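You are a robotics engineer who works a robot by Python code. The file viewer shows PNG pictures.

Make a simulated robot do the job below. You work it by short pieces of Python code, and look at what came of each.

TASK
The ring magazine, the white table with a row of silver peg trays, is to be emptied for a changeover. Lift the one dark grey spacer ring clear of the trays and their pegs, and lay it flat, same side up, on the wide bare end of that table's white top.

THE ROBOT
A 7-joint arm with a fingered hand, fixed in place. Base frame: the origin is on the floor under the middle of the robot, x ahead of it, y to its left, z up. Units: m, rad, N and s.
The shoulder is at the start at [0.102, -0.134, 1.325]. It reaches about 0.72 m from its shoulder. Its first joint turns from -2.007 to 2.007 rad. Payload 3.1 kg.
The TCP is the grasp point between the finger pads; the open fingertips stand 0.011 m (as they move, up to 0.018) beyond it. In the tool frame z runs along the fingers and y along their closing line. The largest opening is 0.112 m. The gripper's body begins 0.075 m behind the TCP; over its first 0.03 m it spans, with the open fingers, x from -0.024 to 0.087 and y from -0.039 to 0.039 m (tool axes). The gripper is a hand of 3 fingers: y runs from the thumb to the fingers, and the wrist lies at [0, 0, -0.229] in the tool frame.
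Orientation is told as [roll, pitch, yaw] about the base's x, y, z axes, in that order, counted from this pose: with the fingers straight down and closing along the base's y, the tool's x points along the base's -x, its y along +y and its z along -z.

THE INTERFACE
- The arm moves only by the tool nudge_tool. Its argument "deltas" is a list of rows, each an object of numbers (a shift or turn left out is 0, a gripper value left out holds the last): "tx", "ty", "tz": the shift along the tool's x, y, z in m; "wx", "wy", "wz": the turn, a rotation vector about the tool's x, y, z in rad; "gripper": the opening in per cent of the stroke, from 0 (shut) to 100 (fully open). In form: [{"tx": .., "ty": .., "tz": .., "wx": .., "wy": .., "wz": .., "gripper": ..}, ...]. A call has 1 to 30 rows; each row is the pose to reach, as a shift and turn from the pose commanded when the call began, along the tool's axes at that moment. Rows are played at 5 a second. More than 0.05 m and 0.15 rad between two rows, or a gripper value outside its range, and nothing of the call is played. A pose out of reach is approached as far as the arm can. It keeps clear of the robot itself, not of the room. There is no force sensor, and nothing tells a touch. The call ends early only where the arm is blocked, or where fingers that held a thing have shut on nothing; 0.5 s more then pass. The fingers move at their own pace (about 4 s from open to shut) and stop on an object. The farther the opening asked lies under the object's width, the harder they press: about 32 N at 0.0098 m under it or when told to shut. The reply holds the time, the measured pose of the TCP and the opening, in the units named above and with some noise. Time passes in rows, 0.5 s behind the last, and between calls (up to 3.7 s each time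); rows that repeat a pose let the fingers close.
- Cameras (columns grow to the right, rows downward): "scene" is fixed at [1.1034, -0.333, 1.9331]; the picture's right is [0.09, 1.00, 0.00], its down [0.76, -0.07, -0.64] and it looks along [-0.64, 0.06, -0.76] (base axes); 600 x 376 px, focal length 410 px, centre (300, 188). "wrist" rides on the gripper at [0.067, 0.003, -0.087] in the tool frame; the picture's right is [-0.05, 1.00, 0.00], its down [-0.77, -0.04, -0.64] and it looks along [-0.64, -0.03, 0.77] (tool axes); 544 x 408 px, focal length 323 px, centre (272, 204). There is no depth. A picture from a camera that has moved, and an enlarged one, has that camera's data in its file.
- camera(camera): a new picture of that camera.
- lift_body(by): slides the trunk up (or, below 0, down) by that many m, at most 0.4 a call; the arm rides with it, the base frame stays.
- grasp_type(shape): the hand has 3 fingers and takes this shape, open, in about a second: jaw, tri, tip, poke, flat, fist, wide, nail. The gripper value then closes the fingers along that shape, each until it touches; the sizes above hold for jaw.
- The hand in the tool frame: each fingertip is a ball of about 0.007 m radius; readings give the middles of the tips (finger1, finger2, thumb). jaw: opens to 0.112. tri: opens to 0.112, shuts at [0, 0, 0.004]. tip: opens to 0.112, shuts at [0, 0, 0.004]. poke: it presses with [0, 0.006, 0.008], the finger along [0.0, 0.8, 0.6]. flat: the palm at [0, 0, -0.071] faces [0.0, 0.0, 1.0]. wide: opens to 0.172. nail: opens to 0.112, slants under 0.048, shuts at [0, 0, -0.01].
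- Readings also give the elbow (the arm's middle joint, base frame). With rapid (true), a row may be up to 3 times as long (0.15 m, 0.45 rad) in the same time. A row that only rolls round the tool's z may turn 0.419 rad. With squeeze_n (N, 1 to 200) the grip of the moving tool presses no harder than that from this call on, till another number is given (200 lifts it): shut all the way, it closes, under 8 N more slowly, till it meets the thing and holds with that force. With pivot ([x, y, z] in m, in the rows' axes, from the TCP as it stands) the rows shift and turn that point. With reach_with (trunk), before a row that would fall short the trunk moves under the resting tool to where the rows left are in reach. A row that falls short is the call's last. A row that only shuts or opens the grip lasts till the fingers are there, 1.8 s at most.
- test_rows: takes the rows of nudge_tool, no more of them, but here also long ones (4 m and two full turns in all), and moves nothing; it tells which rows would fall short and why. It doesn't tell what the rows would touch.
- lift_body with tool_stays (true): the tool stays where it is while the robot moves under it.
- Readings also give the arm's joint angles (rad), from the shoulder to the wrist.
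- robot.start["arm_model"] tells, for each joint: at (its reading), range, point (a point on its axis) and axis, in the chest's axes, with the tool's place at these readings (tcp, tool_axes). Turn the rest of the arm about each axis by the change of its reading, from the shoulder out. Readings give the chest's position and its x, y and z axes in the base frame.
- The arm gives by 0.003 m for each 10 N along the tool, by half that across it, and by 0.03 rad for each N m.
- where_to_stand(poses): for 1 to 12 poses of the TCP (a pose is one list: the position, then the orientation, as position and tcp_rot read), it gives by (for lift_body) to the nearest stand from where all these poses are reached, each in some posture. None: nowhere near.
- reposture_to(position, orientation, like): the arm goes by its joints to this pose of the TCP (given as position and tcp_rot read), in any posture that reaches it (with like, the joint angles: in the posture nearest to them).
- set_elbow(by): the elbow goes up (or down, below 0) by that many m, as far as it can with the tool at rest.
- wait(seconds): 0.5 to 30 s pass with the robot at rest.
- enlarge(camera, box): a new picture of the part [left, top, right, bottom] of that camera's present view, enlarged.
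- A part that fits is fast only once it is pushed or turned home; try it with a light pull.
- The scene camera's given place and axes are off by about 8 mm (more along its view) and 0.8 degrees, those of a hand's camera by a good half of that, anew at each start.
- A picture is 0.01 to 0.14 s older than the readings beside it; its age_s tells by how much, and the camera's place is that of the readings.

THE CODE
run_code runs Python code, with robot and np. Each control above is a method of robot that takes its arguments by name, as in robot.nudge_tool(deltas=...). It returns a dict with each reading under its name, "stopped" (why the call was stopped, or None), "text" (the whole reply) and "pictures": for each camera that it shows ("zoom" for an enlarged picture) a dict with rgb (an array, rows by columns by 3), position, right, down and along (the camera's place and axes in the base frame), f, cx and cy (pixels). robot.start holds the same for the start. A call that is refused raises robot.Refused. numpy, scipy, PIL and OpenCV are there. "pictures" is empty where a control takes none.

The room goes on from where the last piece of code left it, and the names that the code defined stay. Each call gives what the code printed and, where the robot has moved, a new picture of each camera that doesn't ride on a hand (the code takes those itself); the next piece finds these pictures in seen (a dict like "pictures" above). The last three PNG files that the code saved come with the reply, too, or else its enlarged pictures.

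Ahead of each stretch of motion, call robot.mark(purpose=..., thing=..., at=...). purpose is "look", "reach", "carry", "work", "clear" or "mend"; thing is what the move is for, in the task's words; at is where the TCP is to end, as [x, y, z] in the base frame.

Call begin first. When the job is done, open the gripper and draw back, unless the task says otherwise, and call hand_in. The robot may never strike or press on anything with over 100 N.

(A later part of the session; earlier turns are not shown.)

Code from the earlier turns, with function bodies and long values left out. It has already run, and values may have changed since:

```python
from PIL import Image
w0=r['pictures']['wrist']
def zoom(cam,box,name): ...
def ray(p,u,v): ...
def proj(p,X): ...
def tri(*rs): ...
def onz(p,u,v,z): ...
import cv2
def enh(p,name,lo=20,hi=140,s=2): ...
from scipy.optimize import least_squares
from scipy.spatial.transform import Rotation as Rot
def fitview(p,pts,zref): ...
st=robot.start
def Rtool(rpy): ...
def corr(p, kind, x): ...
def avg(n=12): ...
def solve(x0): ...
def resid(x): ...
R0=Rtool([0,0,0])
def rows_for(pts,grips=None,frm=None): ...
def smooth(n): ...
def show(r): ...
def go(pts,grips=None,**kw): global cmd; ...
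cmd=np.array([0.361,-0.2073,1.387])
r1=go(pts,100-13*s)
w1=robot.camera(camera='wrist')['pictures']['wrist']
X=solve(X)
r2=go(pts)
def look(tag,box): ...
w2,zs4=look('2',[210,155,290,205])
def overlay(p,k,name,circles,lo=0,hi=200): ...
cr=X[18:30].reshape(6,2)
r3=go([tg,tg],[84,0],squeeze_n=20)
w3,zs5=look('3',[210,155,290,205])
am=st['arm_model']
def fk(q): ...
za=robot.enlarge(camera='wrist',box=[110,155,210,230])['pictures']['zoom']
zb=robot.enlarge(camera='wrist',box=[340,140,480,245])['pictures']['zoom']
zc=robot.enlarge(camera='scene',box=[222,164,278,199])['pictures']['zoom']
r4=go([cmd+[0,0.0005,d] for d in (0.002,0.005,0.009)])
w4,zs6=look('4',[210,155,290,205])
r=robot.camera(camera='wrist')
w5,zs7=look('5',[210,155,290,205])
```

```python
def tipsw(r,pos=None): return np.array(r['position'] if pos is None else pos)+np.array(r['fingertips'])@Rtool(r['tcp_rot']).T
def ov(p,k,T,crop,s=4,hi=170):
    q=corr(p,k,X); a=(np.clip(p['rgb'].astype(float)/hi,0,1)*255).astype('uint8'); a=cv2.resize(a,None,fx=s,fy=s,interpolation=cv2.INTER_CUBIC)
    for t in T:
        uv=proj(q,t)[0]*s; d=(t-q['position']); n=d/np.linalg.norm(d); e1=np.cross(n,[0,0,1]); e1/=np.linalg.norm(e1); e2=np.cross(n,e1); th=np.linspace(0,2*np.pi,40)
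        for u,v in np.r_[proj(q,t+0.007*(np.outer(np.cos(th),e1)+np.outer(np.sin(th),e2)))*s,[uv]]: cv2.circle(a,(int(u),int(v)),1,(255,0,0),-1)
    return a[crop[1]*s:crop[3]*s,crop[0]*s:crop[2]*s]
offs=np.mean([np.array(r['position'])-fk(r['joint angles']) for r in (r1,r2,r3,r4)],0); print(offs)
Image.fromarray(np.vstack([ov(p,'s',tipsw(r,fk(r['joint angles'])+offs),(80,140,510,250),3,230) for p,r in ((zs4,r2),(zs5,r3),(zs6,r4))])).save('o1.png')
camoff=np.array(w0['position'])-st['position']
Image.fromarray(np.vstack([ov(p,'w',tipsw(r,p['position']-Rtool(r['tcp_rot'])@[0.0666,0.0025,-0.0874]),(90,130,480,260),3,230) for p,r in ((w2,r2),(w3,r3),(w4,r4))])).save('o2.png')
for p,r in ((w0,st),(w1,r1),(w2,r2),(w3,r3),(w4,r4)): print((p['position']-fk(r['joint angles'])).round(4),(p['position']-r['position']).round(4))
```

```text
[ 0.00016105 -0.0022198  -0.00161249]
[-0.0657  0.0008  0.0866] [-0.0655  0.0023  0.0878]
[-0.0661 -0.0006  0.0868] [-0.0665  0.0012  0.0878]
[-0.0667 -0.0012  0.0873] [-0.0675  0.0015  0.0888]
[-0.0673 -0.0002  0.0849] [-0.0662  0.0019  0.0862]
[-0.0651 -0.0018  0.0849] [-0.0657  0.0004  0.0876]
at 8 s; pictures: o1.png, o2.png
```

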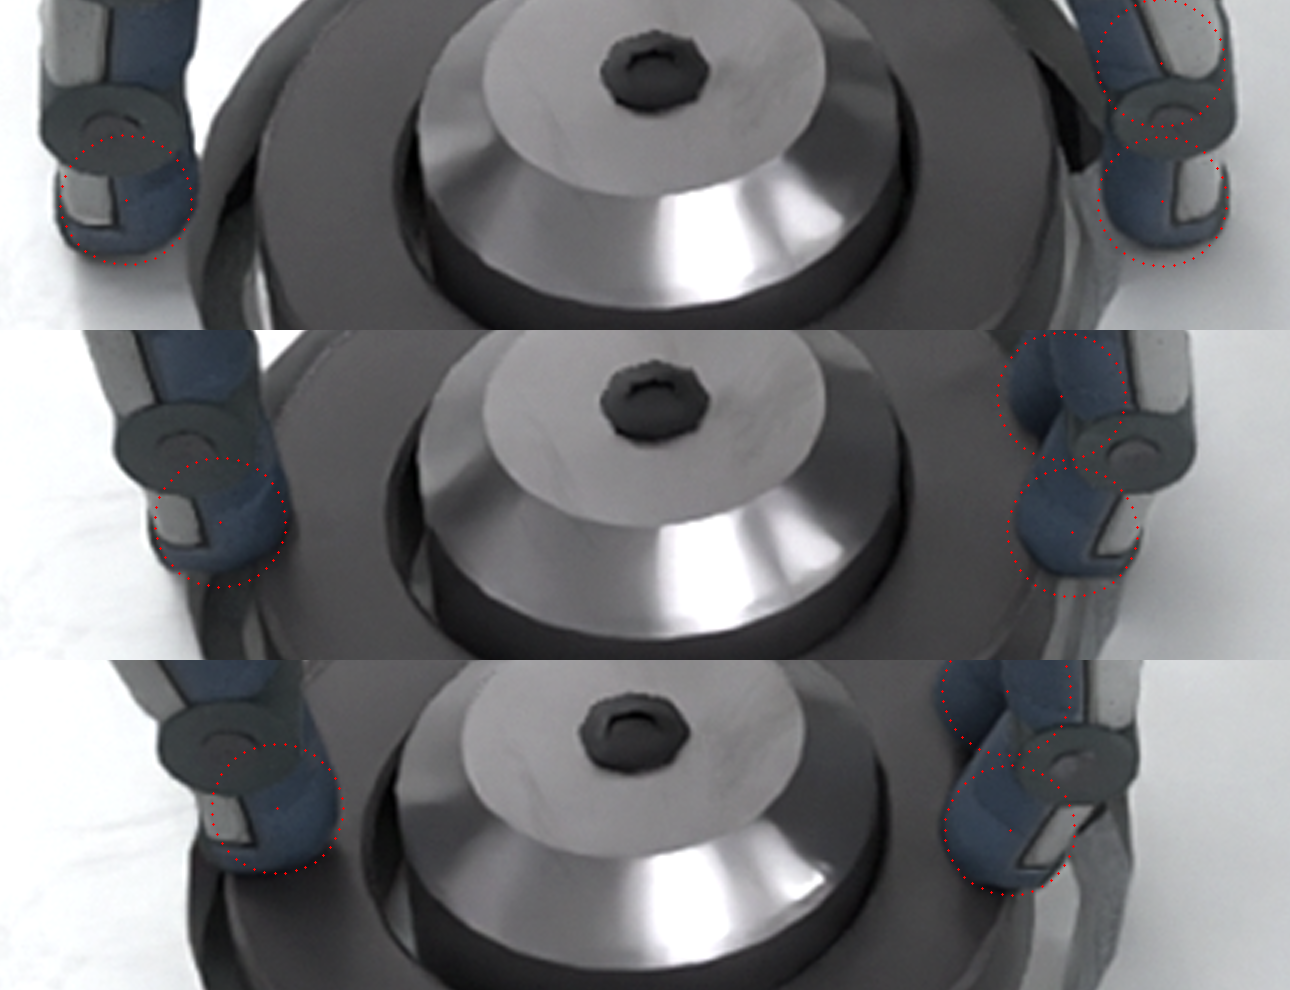

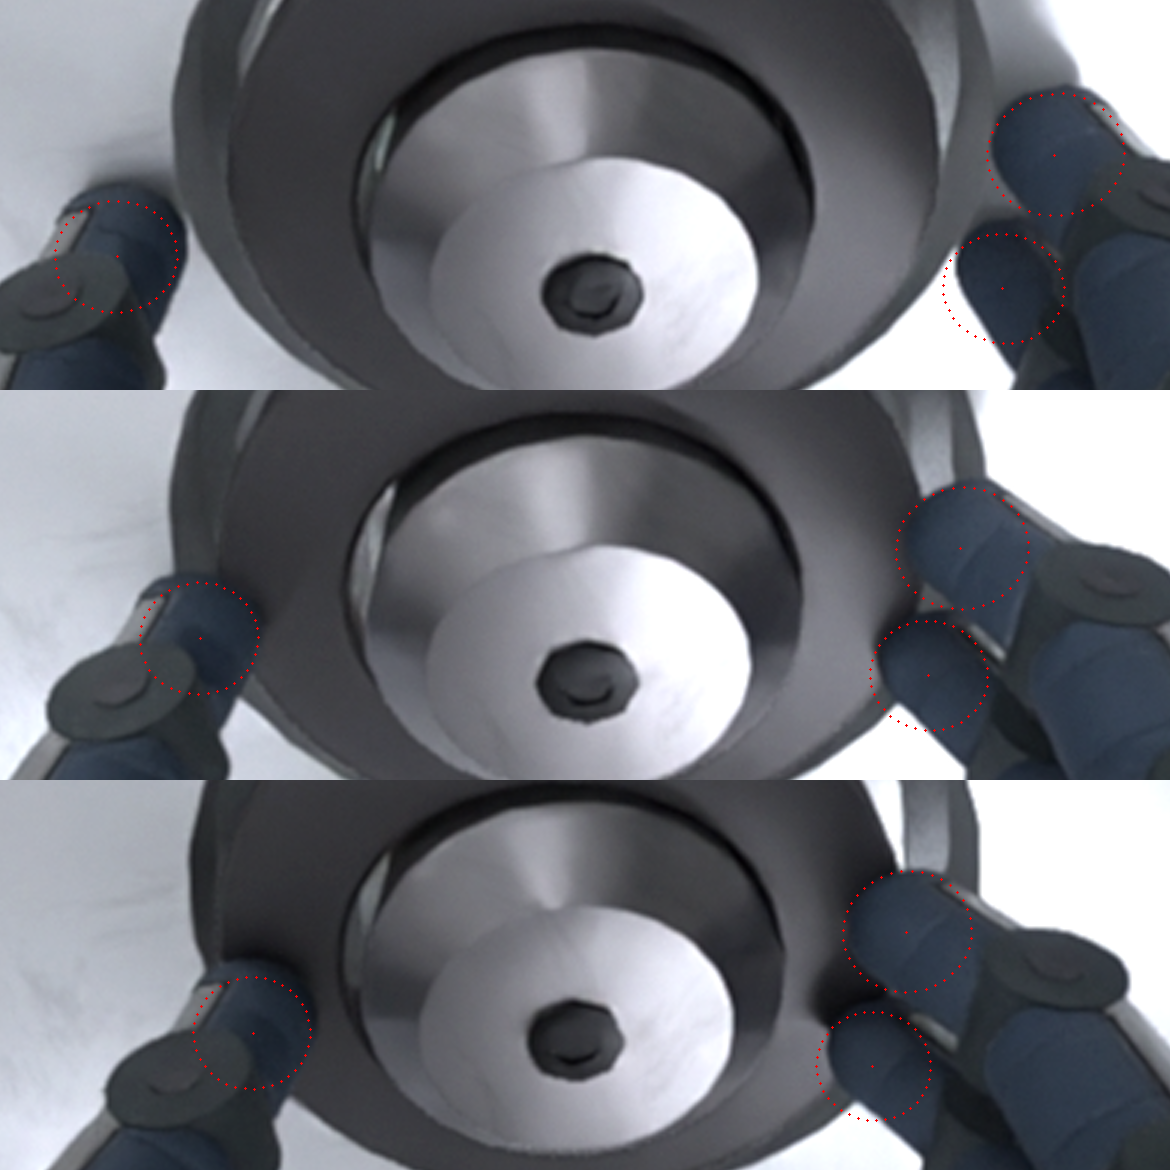

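```python
S2={'outer':[(311,430),(322,485),(360,540),(430,583),(500,601),(570,605),(660,594),(740,561),(800,510),(833,450),(400,250),(480,212),(580,199),(680,211),(750,241)]}
W4={'outer':[(330,340),(348,280),(395,222),(470,180),(550,166),(630,174),(700,210),(750,260),(775,315),(735,488),(660,522),(565,537),(470,524),(400,488)]}
for p,k,pts in ((zs7,'s',S2),(w5,'w',W4)):
    q=corr(p,k,X); P=np.array([onz(q,u/2,v/2,1.1629)[:2] for u,v in pts['outer']])
    f=least_squares(lambda x:np.linalg.norm(P-x[:2],axis=1)-x[2],[.42,-.385,.043]); print(f.x.round(4),f.fun.std())
# track the palm in the scene zooms
def track(a,b,box):
    ga=cv2.cvtColor(a['rgb'],cv2.COLOR_RGB2GRAY); gb=cv2.cvtColor(b['rgb'],cv2.COLOR_RGB2GRAY); s=6
    ga=cv2.resize(ga,None,fx=s,fy=s,interpolation=cv2.INTER_CUBIC); gb=cv2.resize(gb,None,fx=s,fy=s,interpolation=cv2.INTER_CUBIC)
    t=ga[box[1]*s:box[3]*s,box[0]*s:box[2]*s]; m=cv2.matchTemplate(gb,t,cv2.TM_CCOEFF_NORMED); _,v,_,l=cv2.minMaxLoc(m); return round(l[0]/s-box[0],2),round(l[1]/s-box[1],2),round(v,3)
for p in (zs5,zs6): print(track(zs4,p,(200,25,335,70)))
```

```text
[ 0.4228 -0.3859  0.0444] 0.0006132847001791447
[ 0.4237 -0.3849  0.0435] 0.0011039718170626405
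(2.33, -2.67, 0.995)
(-3.67, -12.5, 0.994)
at 8 s; pictures: none, as the robot has not moved
```

```python
tg=np.array([0.4250,-0.3865,1.1650]); c0=cmd.copy()
robot.mark(purpose='mend',thing='dark grey spacer ring',at=tg.tolist())
pts=[np.r_[c0[:2]+(tg-c0)[:2]*k,z] for k,z in ((0.1,1.178),(0.3,1.179),(0.55,1.179),(0.8,1.179),(1,1.178),(1,1.175),(1,1.171),(1,1.1675),(1,1.165))]
r5=go(pts,[81]*len(pts))
w6,zs8=look('6',[210,155,290,205]); print(fk(r5['joint angles'])); print(track(zs4,zs8,(200,25,335,70)))
```

```text
{'stopped': None, 'time': 10.0, 'position': [0.4236, -0.3866, 1.168], 'tcp_rot': [0.004, -0.002, 0.001], 'grip_width': 0.0905, 'fingertips': [[0.0098, 0.0532, 0.0044], [-0.0093, 0.0513, 0.0037], [-0.0006, -0.0534, 0.0044]], 'joint angles': [1.285, -0.625, 0.824, 1.262, 0.005, 1.056, -2.232], 'chest position': [0.0004, -0.0013, 1.3442]}
[ 0.3572 -0.385   1.2564] [ 0.6374 -0.0276 -0.77  ]
z6.png (376, 600, 3) 3075.6 675.0 248.0
[ 0.42423498 -0.38406586  1.16926022]
(-12.67, 3.17, 0.995)
at 10 s; pictures: scene, w6.png, z6.png
```

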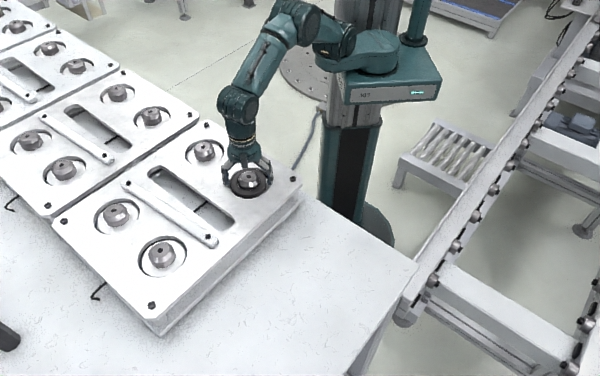

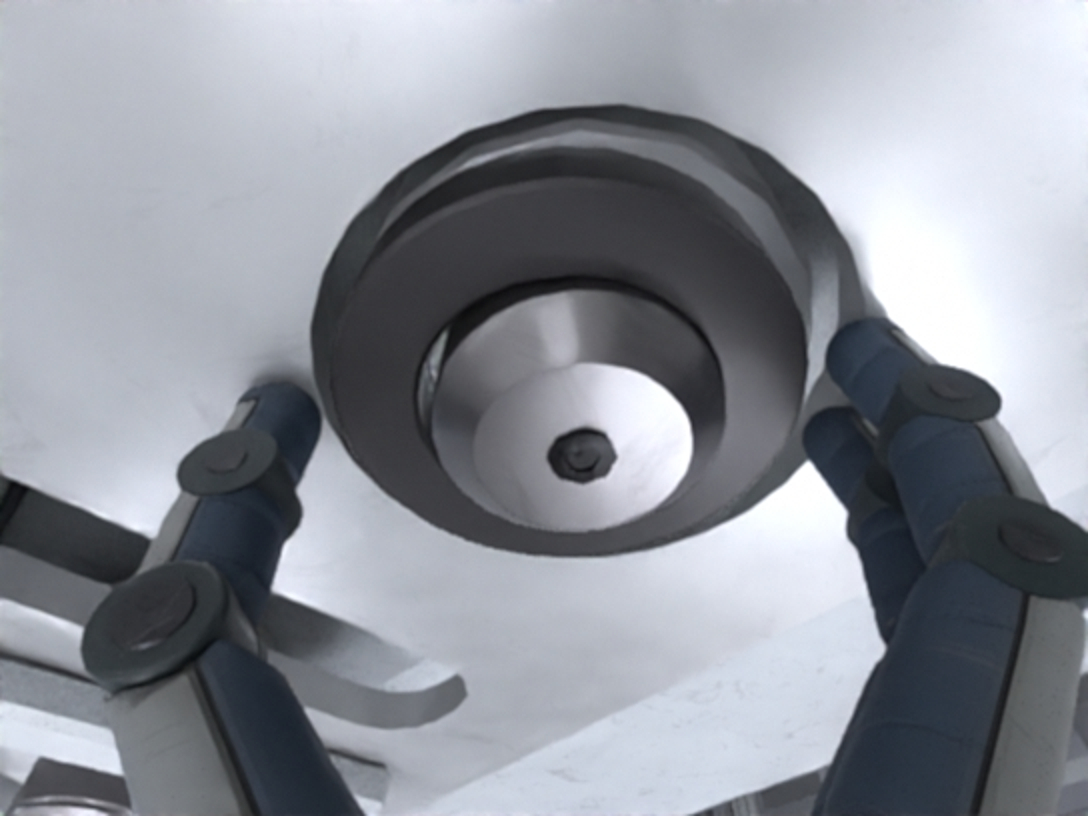

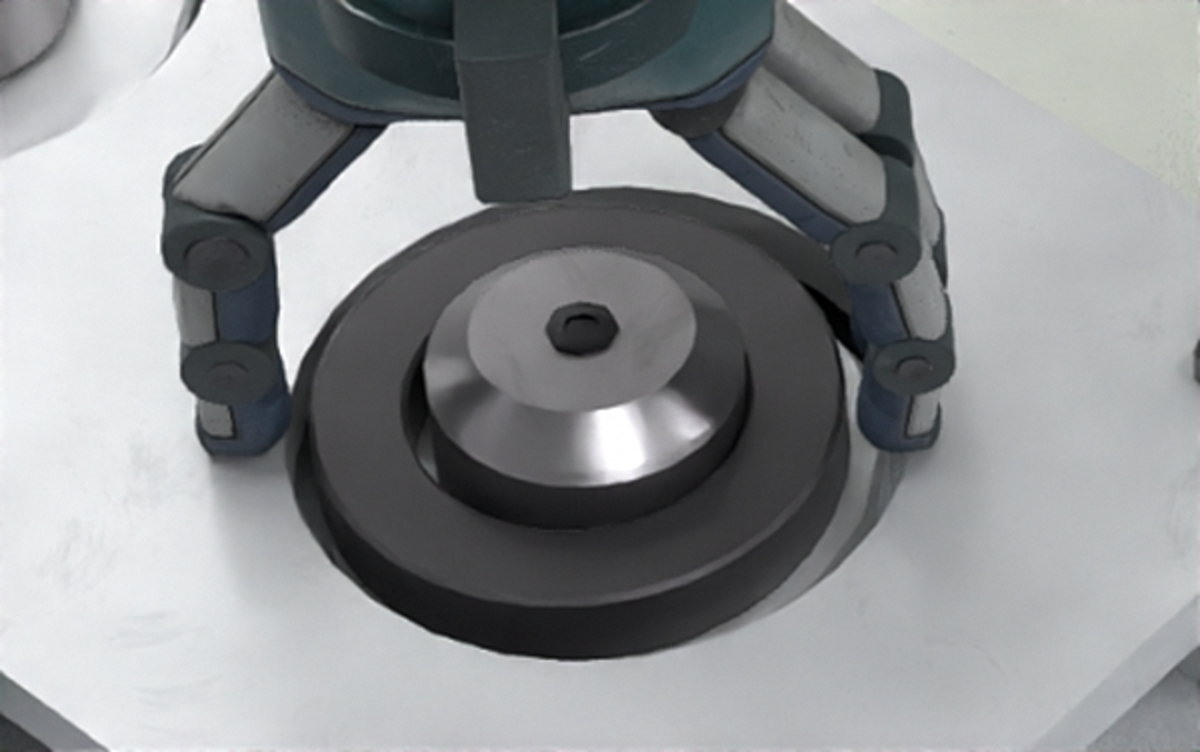

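```python
robot.mark(purpose='mend',thing='dark grey spacer ring',at=cmd.tolist())
r6=go([cmd.copy()],[0],squeeze_n=9)
w7,zs9=look('7',[210,155,290,205]); print(fk(r6['joint angles'])); print(track(zs8,zs9,(190,25,325,70)))
```

```text
{'stopped': None, 'time': 11.6, 'position': [0.4247, -0.3852, 1.1678], 'tcp_rot': [0.002, 0.0, 0.001], 'grip_width': 0.0801, 'fingertips': [[0.0099, 0.0477, 0.0044], [-0.0098, 0.0464, 0.0036], [0.0003, -0.0479, 0.0042]], 'joint angles': [1.283, -0.625, 0.824, 1.26, 0.002, 1.058, -2.231], 'chest position': [-0.0013, -0.0002, 1.3437]}
[ 0.3567 -0.3829  1.2567] [ 0.6358 -0.028  -0.7713]
z7.png (376, 600, 3) 3075.6 675.0 248.0
[ 0.42476835 -0.38391032  1.16968709]
(3.67, -0.83, 0.996)
at 12 s; pictures: scene, w7.png, z7.png
```

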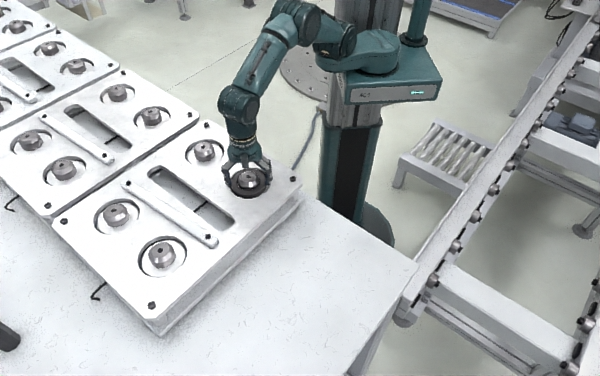

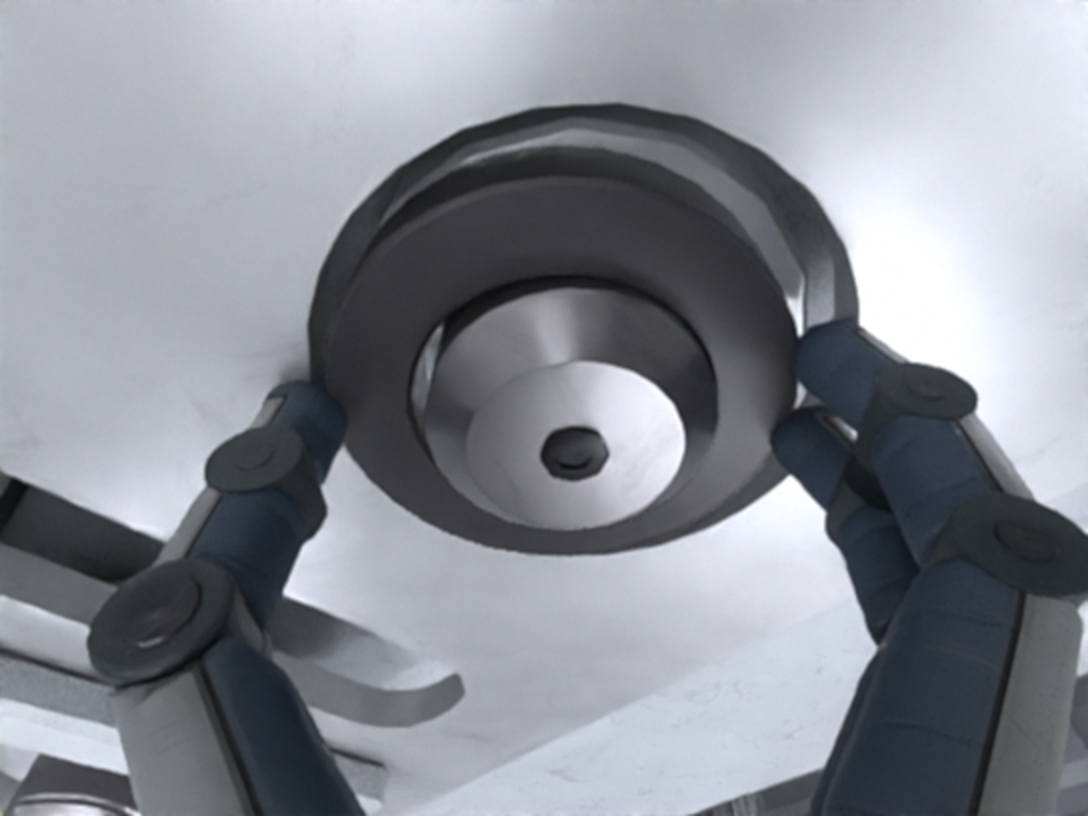

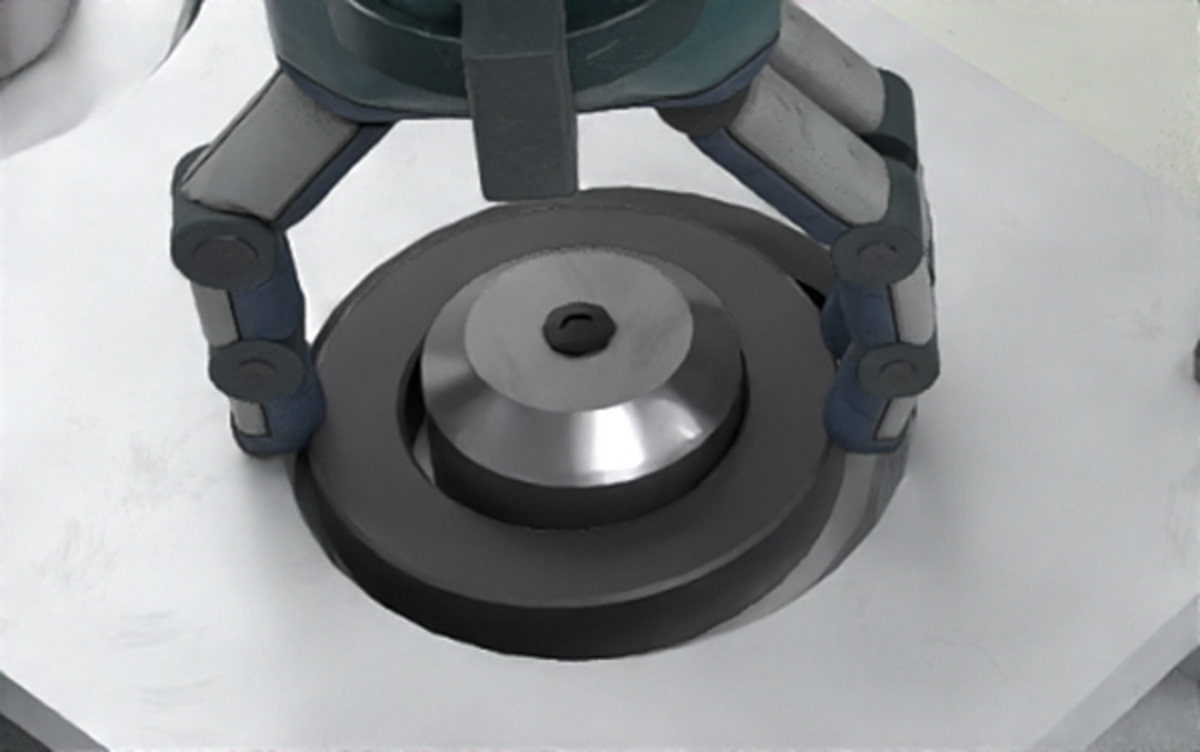

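```python
cmdR=R0.copy()
def rows2(poses,grips=None):
    out=[]
    for i,(p,R) in enumerate(poses):
        d=cmdR.T@(np.array(p)-cmd); w=Rot.from_matrix(cmdR.T@R).as_rotvec()
        r=dict(zip(('tx','ty','tz','wx','wy','wz'),map(float,np.r_[d,w])))
        if grips is not None: r['gripper']=float(grips[i])
        out.append(r)
    return out
def go2(poses,grips=None,**kw):
    global cmd,cmdR
    r=robot.nudge_tool(deltas=rows2(poses,grips),**kw); cmd=np.array(poses[-1][0],float); cmdR=poses[-1][1].copy(); show(r); print('fk',fk(r['joint angles']).round(4),'cmd',cmd.round(4)); return r
th=np.array([0,-0.049,0.006]); T0=cmd+R0@th
poses=[]
for dy,a in ((-0.001,0),(-0.002,0.005),(-0.0025,0.02),(-0.0025,0.038),(-0.0025,0.052)):
    R=Rtool([-a,0,0]); poses.append((T0+[0,dy,0]-R@th,R))
robot.mark(purpose='mend',thing='dark grey spacer ring',at=poses[-1][0].tolist())
r7=go2(poses,[74.5]*5)
w8,zs10=look('8',[210,155,290,205])
```

```text
{'stopped': None, 'time': 13.1, 'position': [0.4238, -0.3874, 1.1703], 'tcp_rot': [-0.033, 0.0, 0.001], 'grip_width': 0.0837, 'fingertips': [[0.0101, 0.0496, 0.0035], [-0.0095, 0.0476, 0.0042], [0.0006, -0.0493, 0.0032]], 'joint angles': [1.328, -0.695, 0.826, 1.253, -0.03, 1.044, -2.189], 'chest position': [-0.0002, -0.0008, 1.3446]}
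fk [ 0.4252 -0.3855  1.1705] cmd [ 0.425  -0.3888  1.1624]
[ 0.3567 -0.3818  1.2569] [ 0.6353 -0.0555 -0.7702]
z8.png (376, 600, 3) 3075.6 675.0 248.0
at 13 s; pictures: scene, w8.png, z8.png
```

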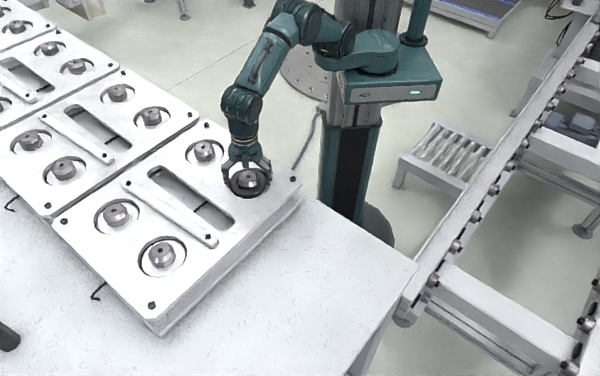

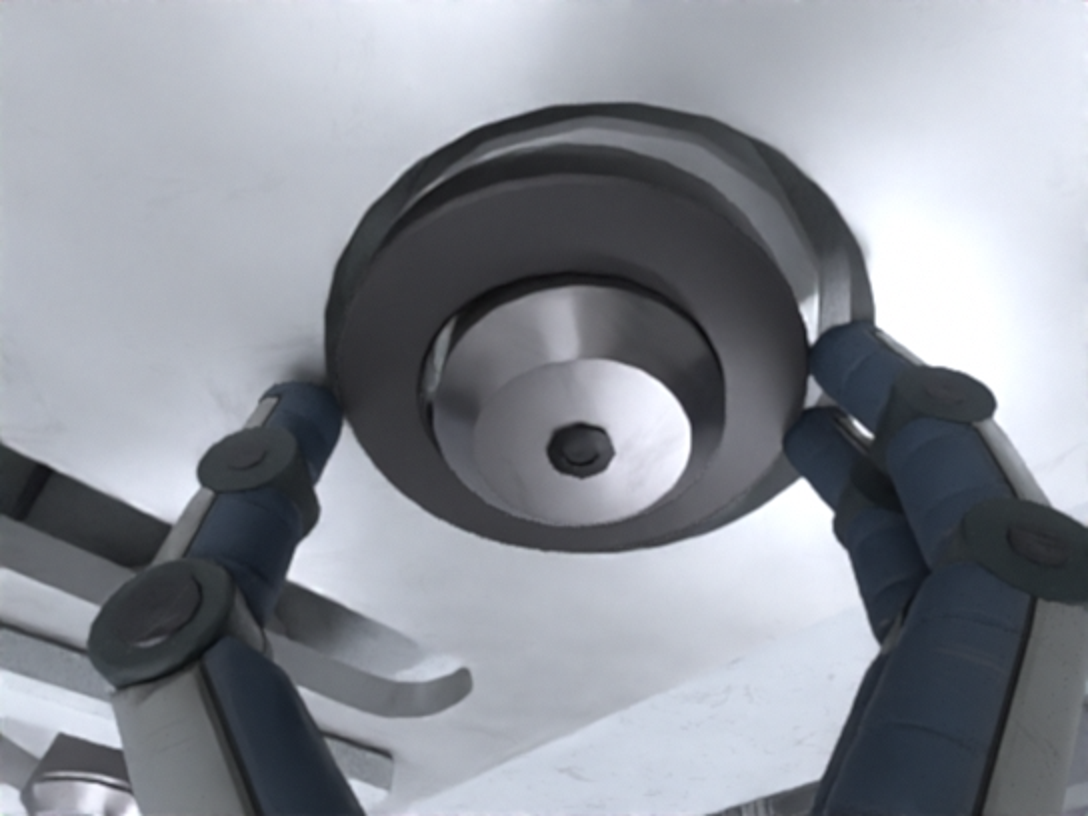

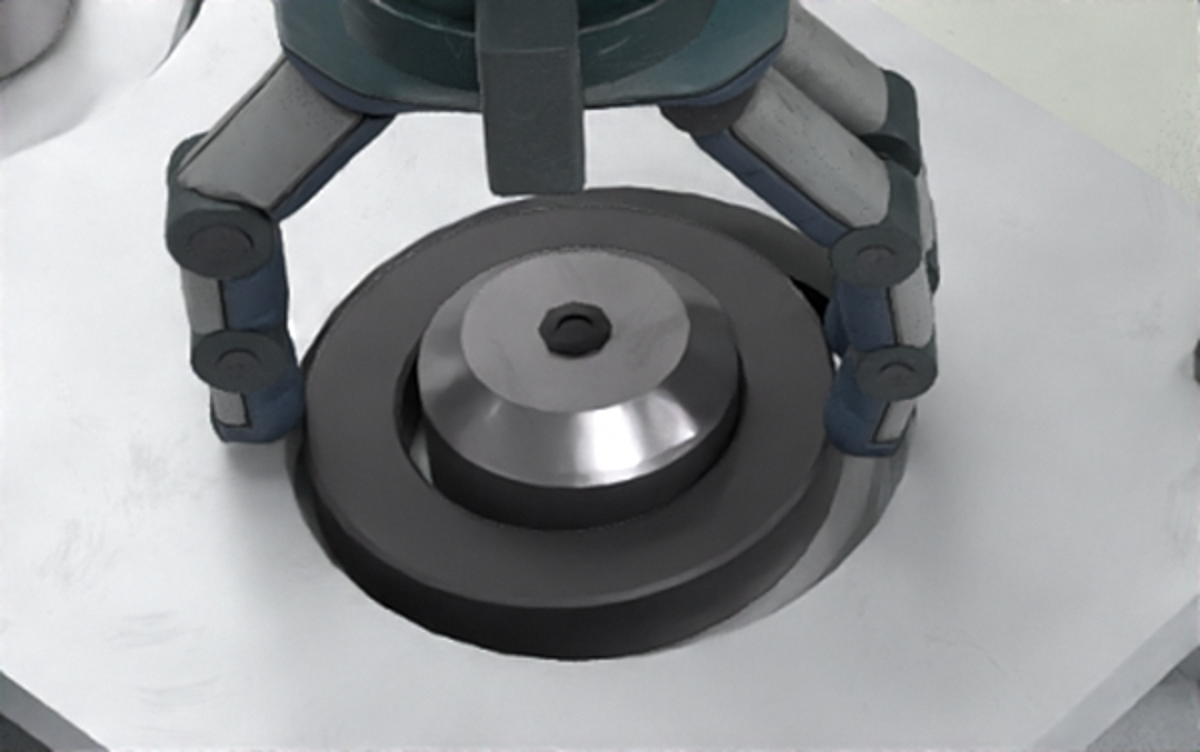

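```python
zb=robot.enlarge(camera='wrist',box=[365,145,485,235])['pictures']['zoom']; enh(zb,'zb.png',0,200)
zc=robot.enlarge(camera='scene',box=[250,168,282,194])['pictures']['zoom']; enh(zc,'zc.png',0,200)
zw6=robot.enlarge(camera='wrist',box=[110,40,458,301])['pictures']['zoom']
overlay(zw6,'w','o.png',[(X[12:14],*cr[0]),([0.4235,-0.387],*cr[1])])
```

```text
at 13 s; pictures: zb.png, zc.png, o.png
```

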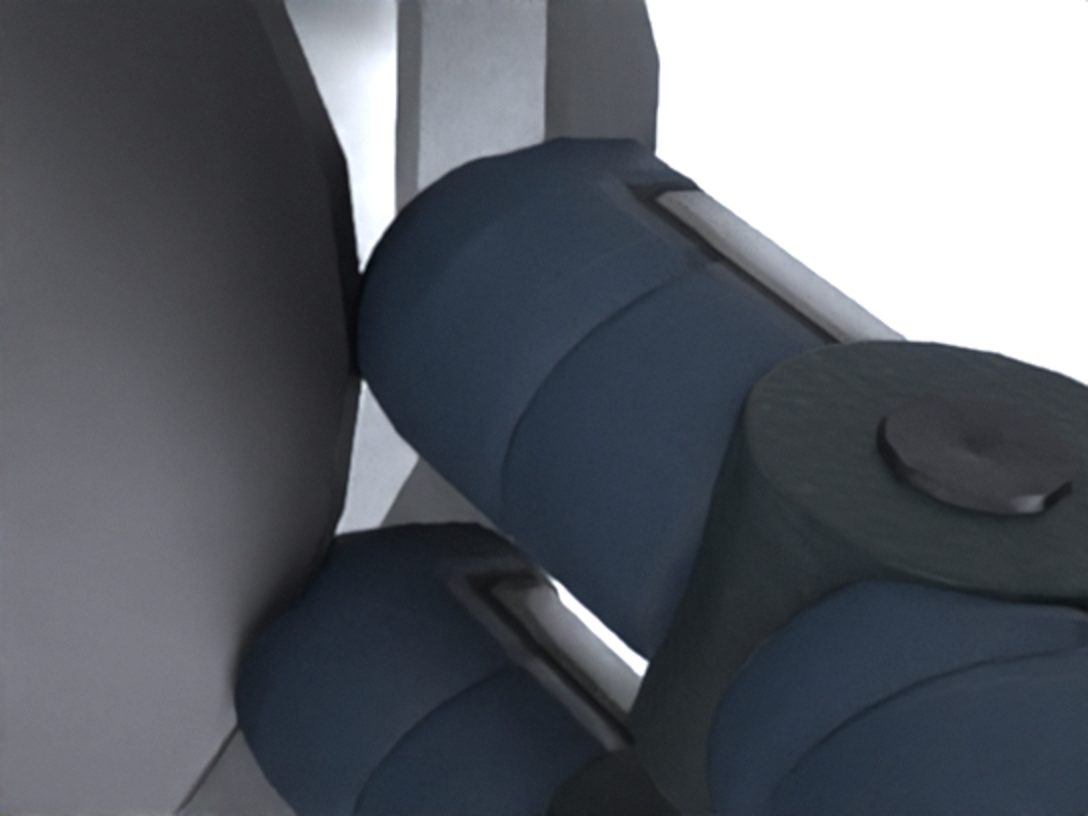

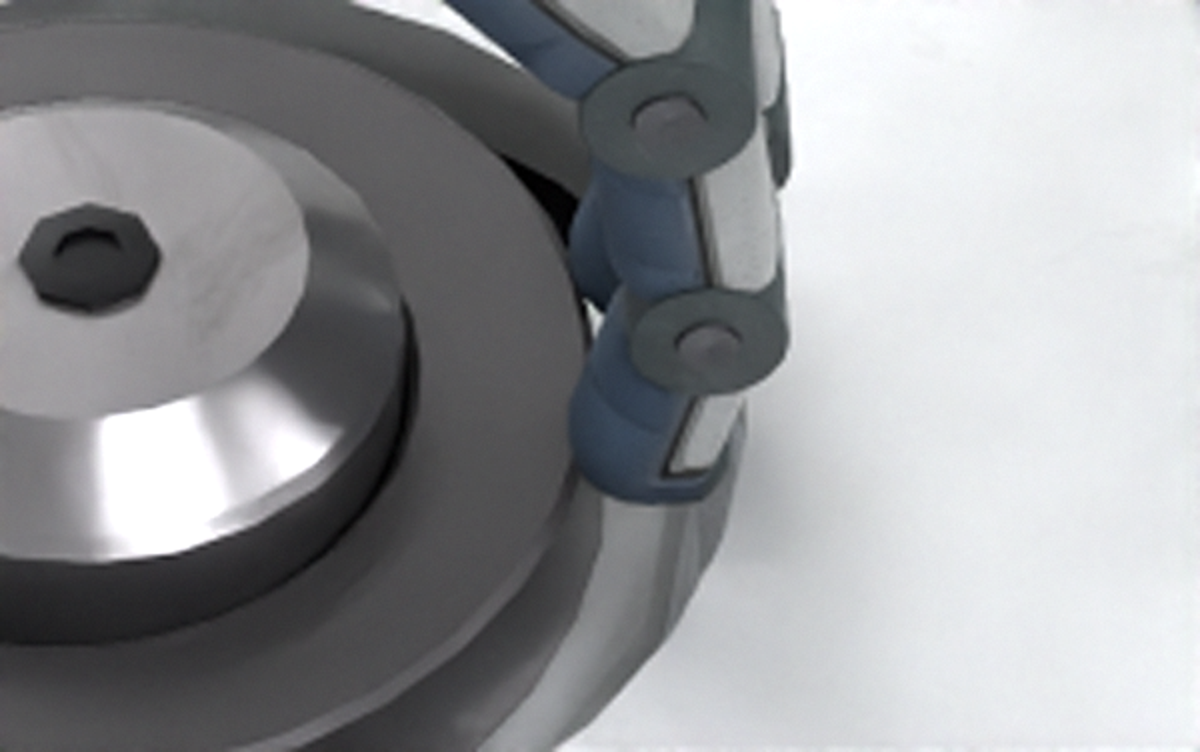

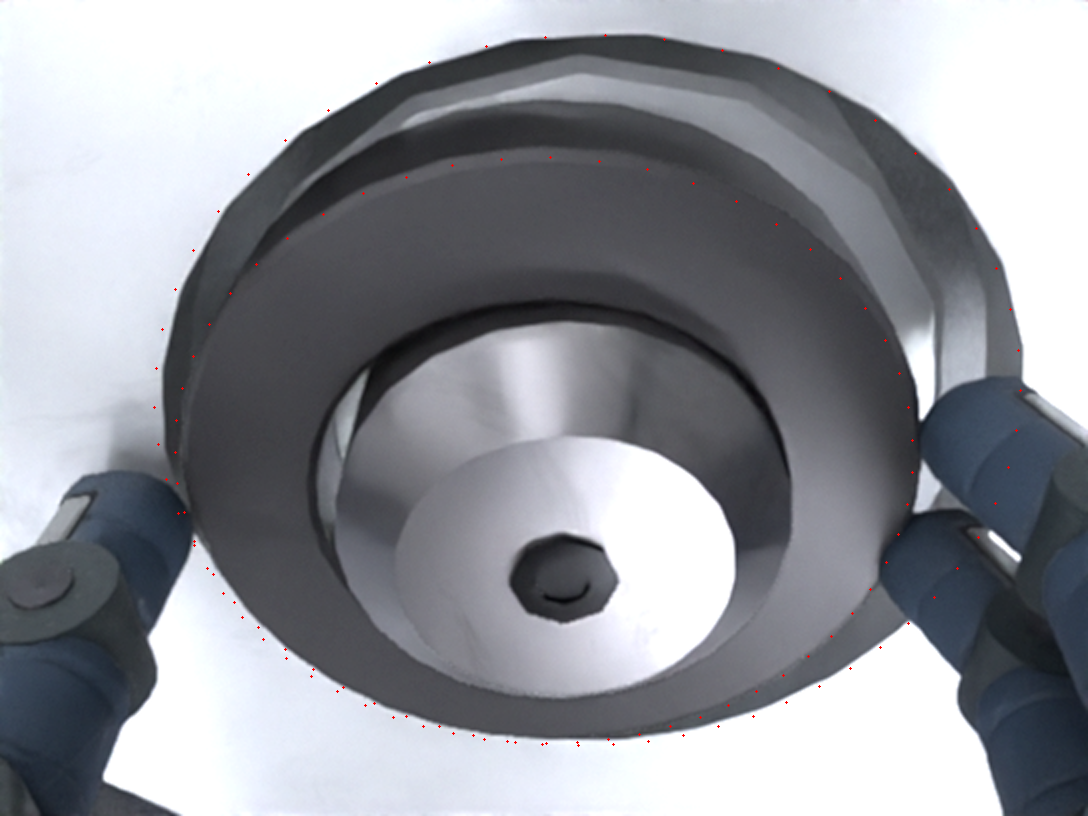

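```python
c0=cmd.copy()
poses=[(c0+[-0.0005,dy,dz],cmdR) for dy,dz in ((-0.0005,0.004),(-0.0015,0.007),(-0.0025,0.007),(-0.0026,0.005),(-0.0026,0.003),(-0.0026,0.0012))]
robot.mark(purpose='mend',thing='dark grey spacer ring',at=poses[-1][0].tolist())
r8=go2(poses)
w9,zs11=look('9',[210,155,290,205])
zb=robot.enlarge(camera='wrist',box=[365,145,485,235])['pictures']['zoom']; enh(zb,'zb.png',0,200)
```

```text
{'stopped': None, 'time': 14.8, 'position': [0.4235, -0.3884, 1.1701], 'tcp_rot': [-0.032, 0.004, 0.0], 'grip_width': 0.0845, 'fingertips': [[0.0101, 0.0496, 0.0035], [-0.0103, 0.0498, 0.0045], [0.0006, -0.0493, 0.0032]], 'joint angles': [1.323, -0.684, 0.831, 1.244, -0.033, 1.049, -2.194], 'chest position': [0.0007, 0.0008, 1.3447]}
fk [ 0.4246 -0.3882  1.1704] cmd [ 0.4245 -0.3914  1.1636]
[ 0.3579 -0.3836  1.2568] [ 0.6341 -0.054  -0.7714]
z9.png (376, 600, 3) 3075.6 675.0 248.0
at 15 s; pictures: scene, w9.png, z9.png, zb.png
```

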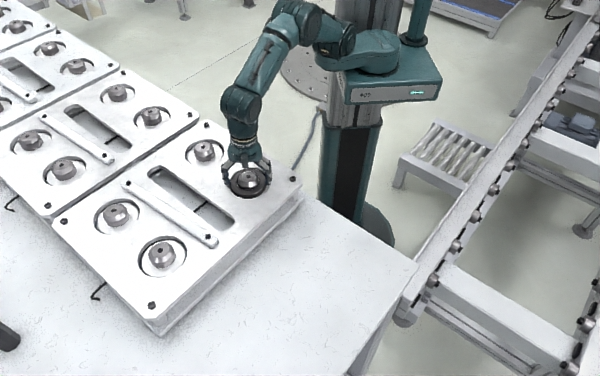

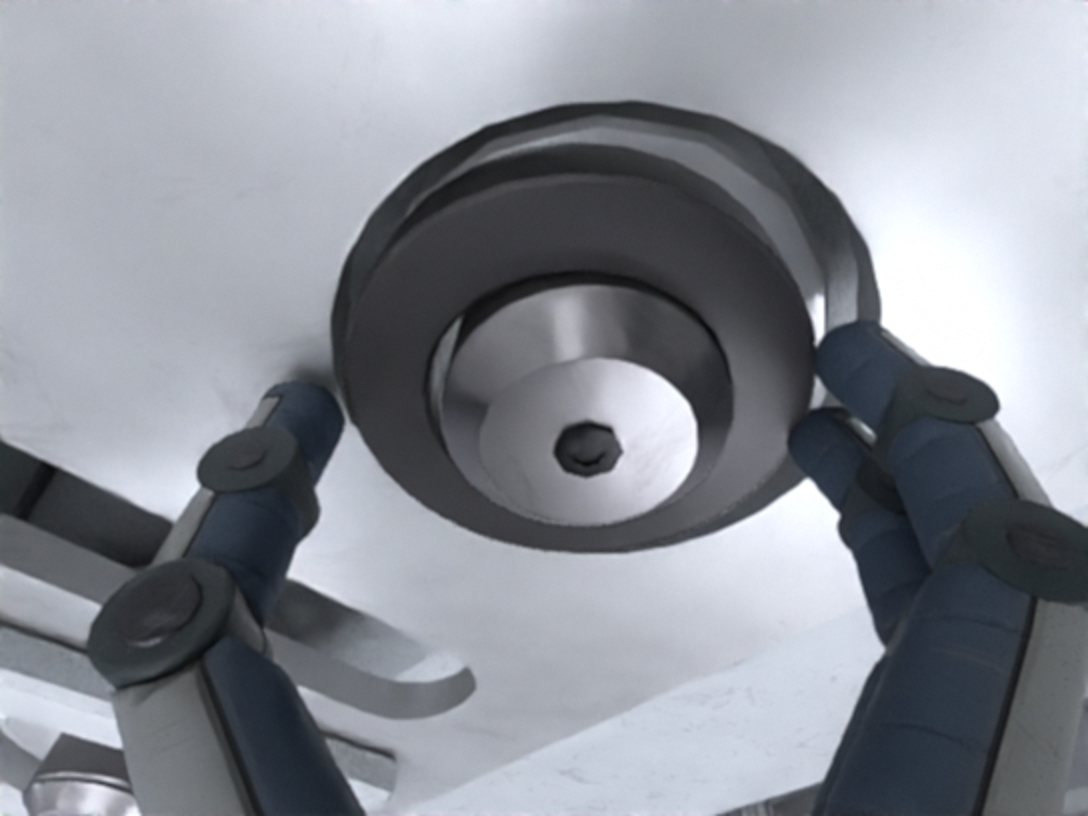

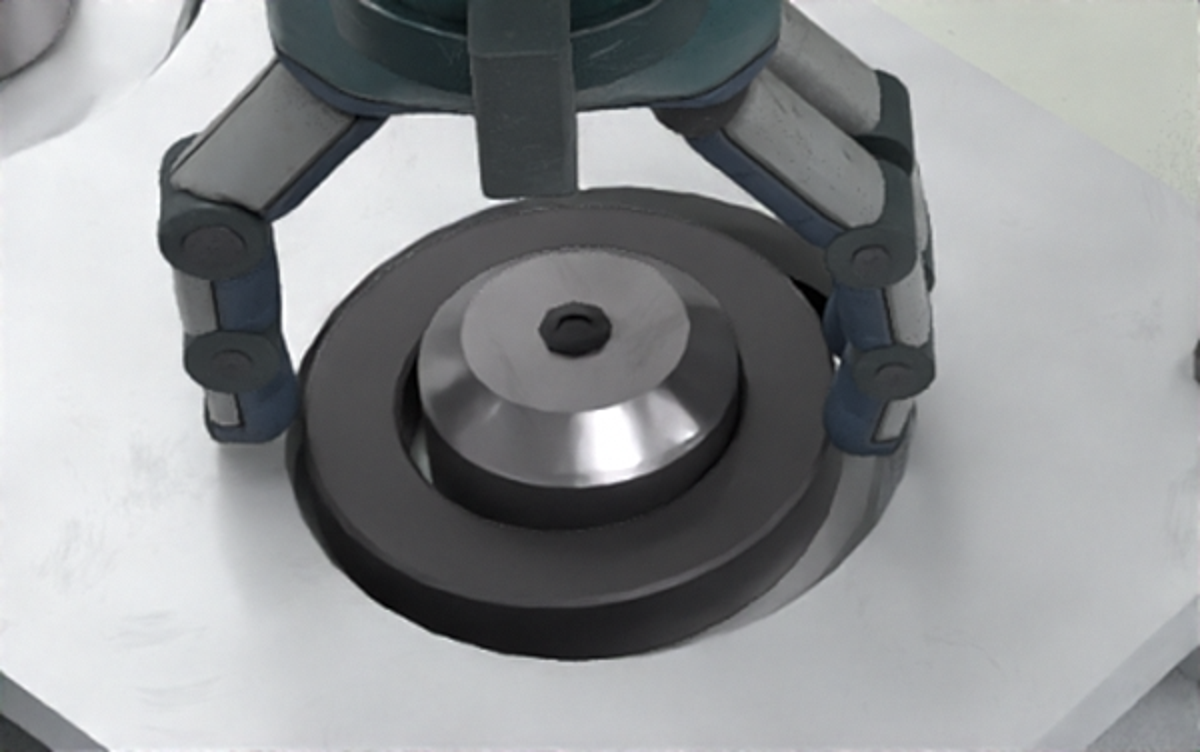

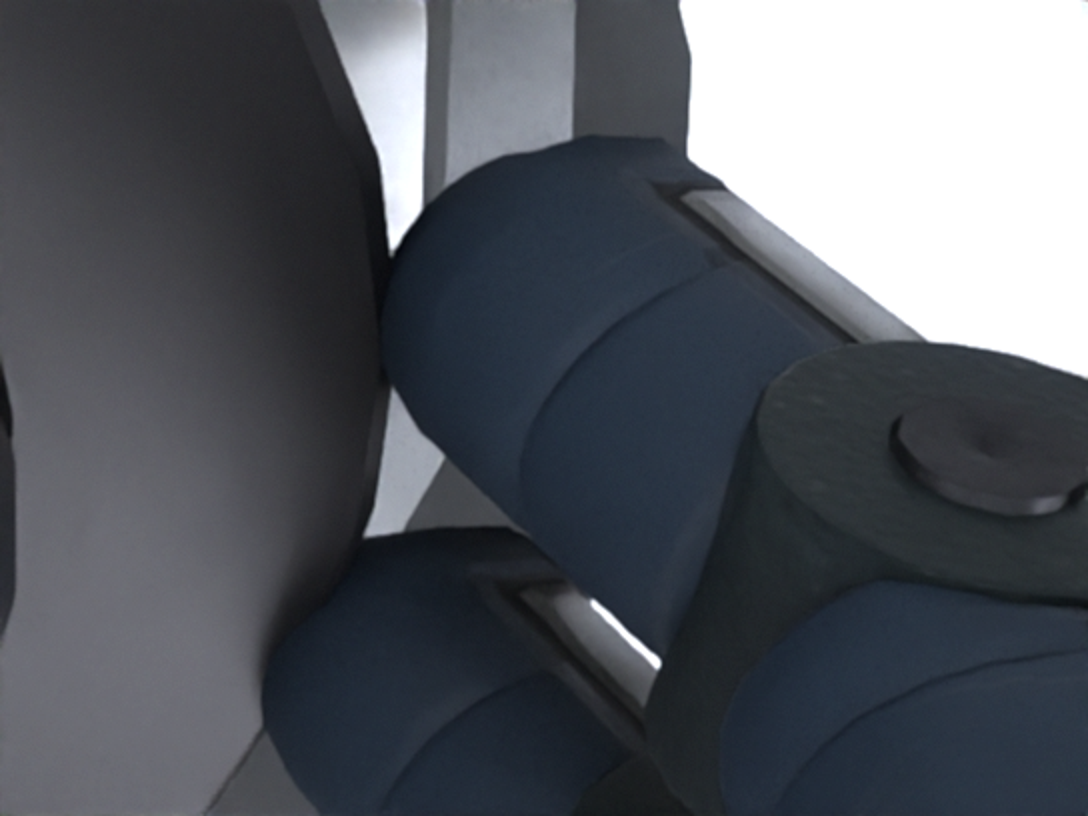

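```python
c0=cmd.copy()
poses=[(np.array([c0[0],c0[1]+dy,z]),cmdR) for dy,z in ((0,1.169),(-0.0003,1.1725),(-0.0007,1.173),(-0.0007,1.1725),(-0.0007,1.169),(-0.0005,1.166),(0,1.164))]
robot.mark(purpose='mend',thing='dark grey spacer ring',at=poses[-1][0].tolist())
r9=go2(poses)
w10,zs12=look('10',[210,155,290,205])
zb=robot.enlarge(camera='wrist',box=[365,145,485,235])['pictures']['zoom']; enh(zb,'zb.png',0,200)
```

```text
{'stopped': None, 'time': 16.7, 'position': [0.4235, -0.3903, 1.1741], 'tcp_rot': [-0.028, -0.006, 0.0], 'grip_width': 0.0774, 'fingertips': [[0.0104, 0.0436, 0.0034], [-0.0096, 0.0451, 0.0039], [0.0006, -0.0493, 0.0032]], 'joint angles': [1.321, -0.677, 0.822, 1.241, -0.023, 1.058, -2.204], 'chest position': [-0.0016, 0.0004, 1.345]}
fk [ 0.4251 -0.3885  1.1747] cmd [ 0.4245 -0.3914  1.164 ]
[ 0.3567 -0.3854  1.2618] [ 0.6394 -0.0513 -0.7672]
z10.png (376, 600, 3) 3075.6 675.0 248.0
at 17 s; pictures: scene, w10.png, z10.png, zb.png
```

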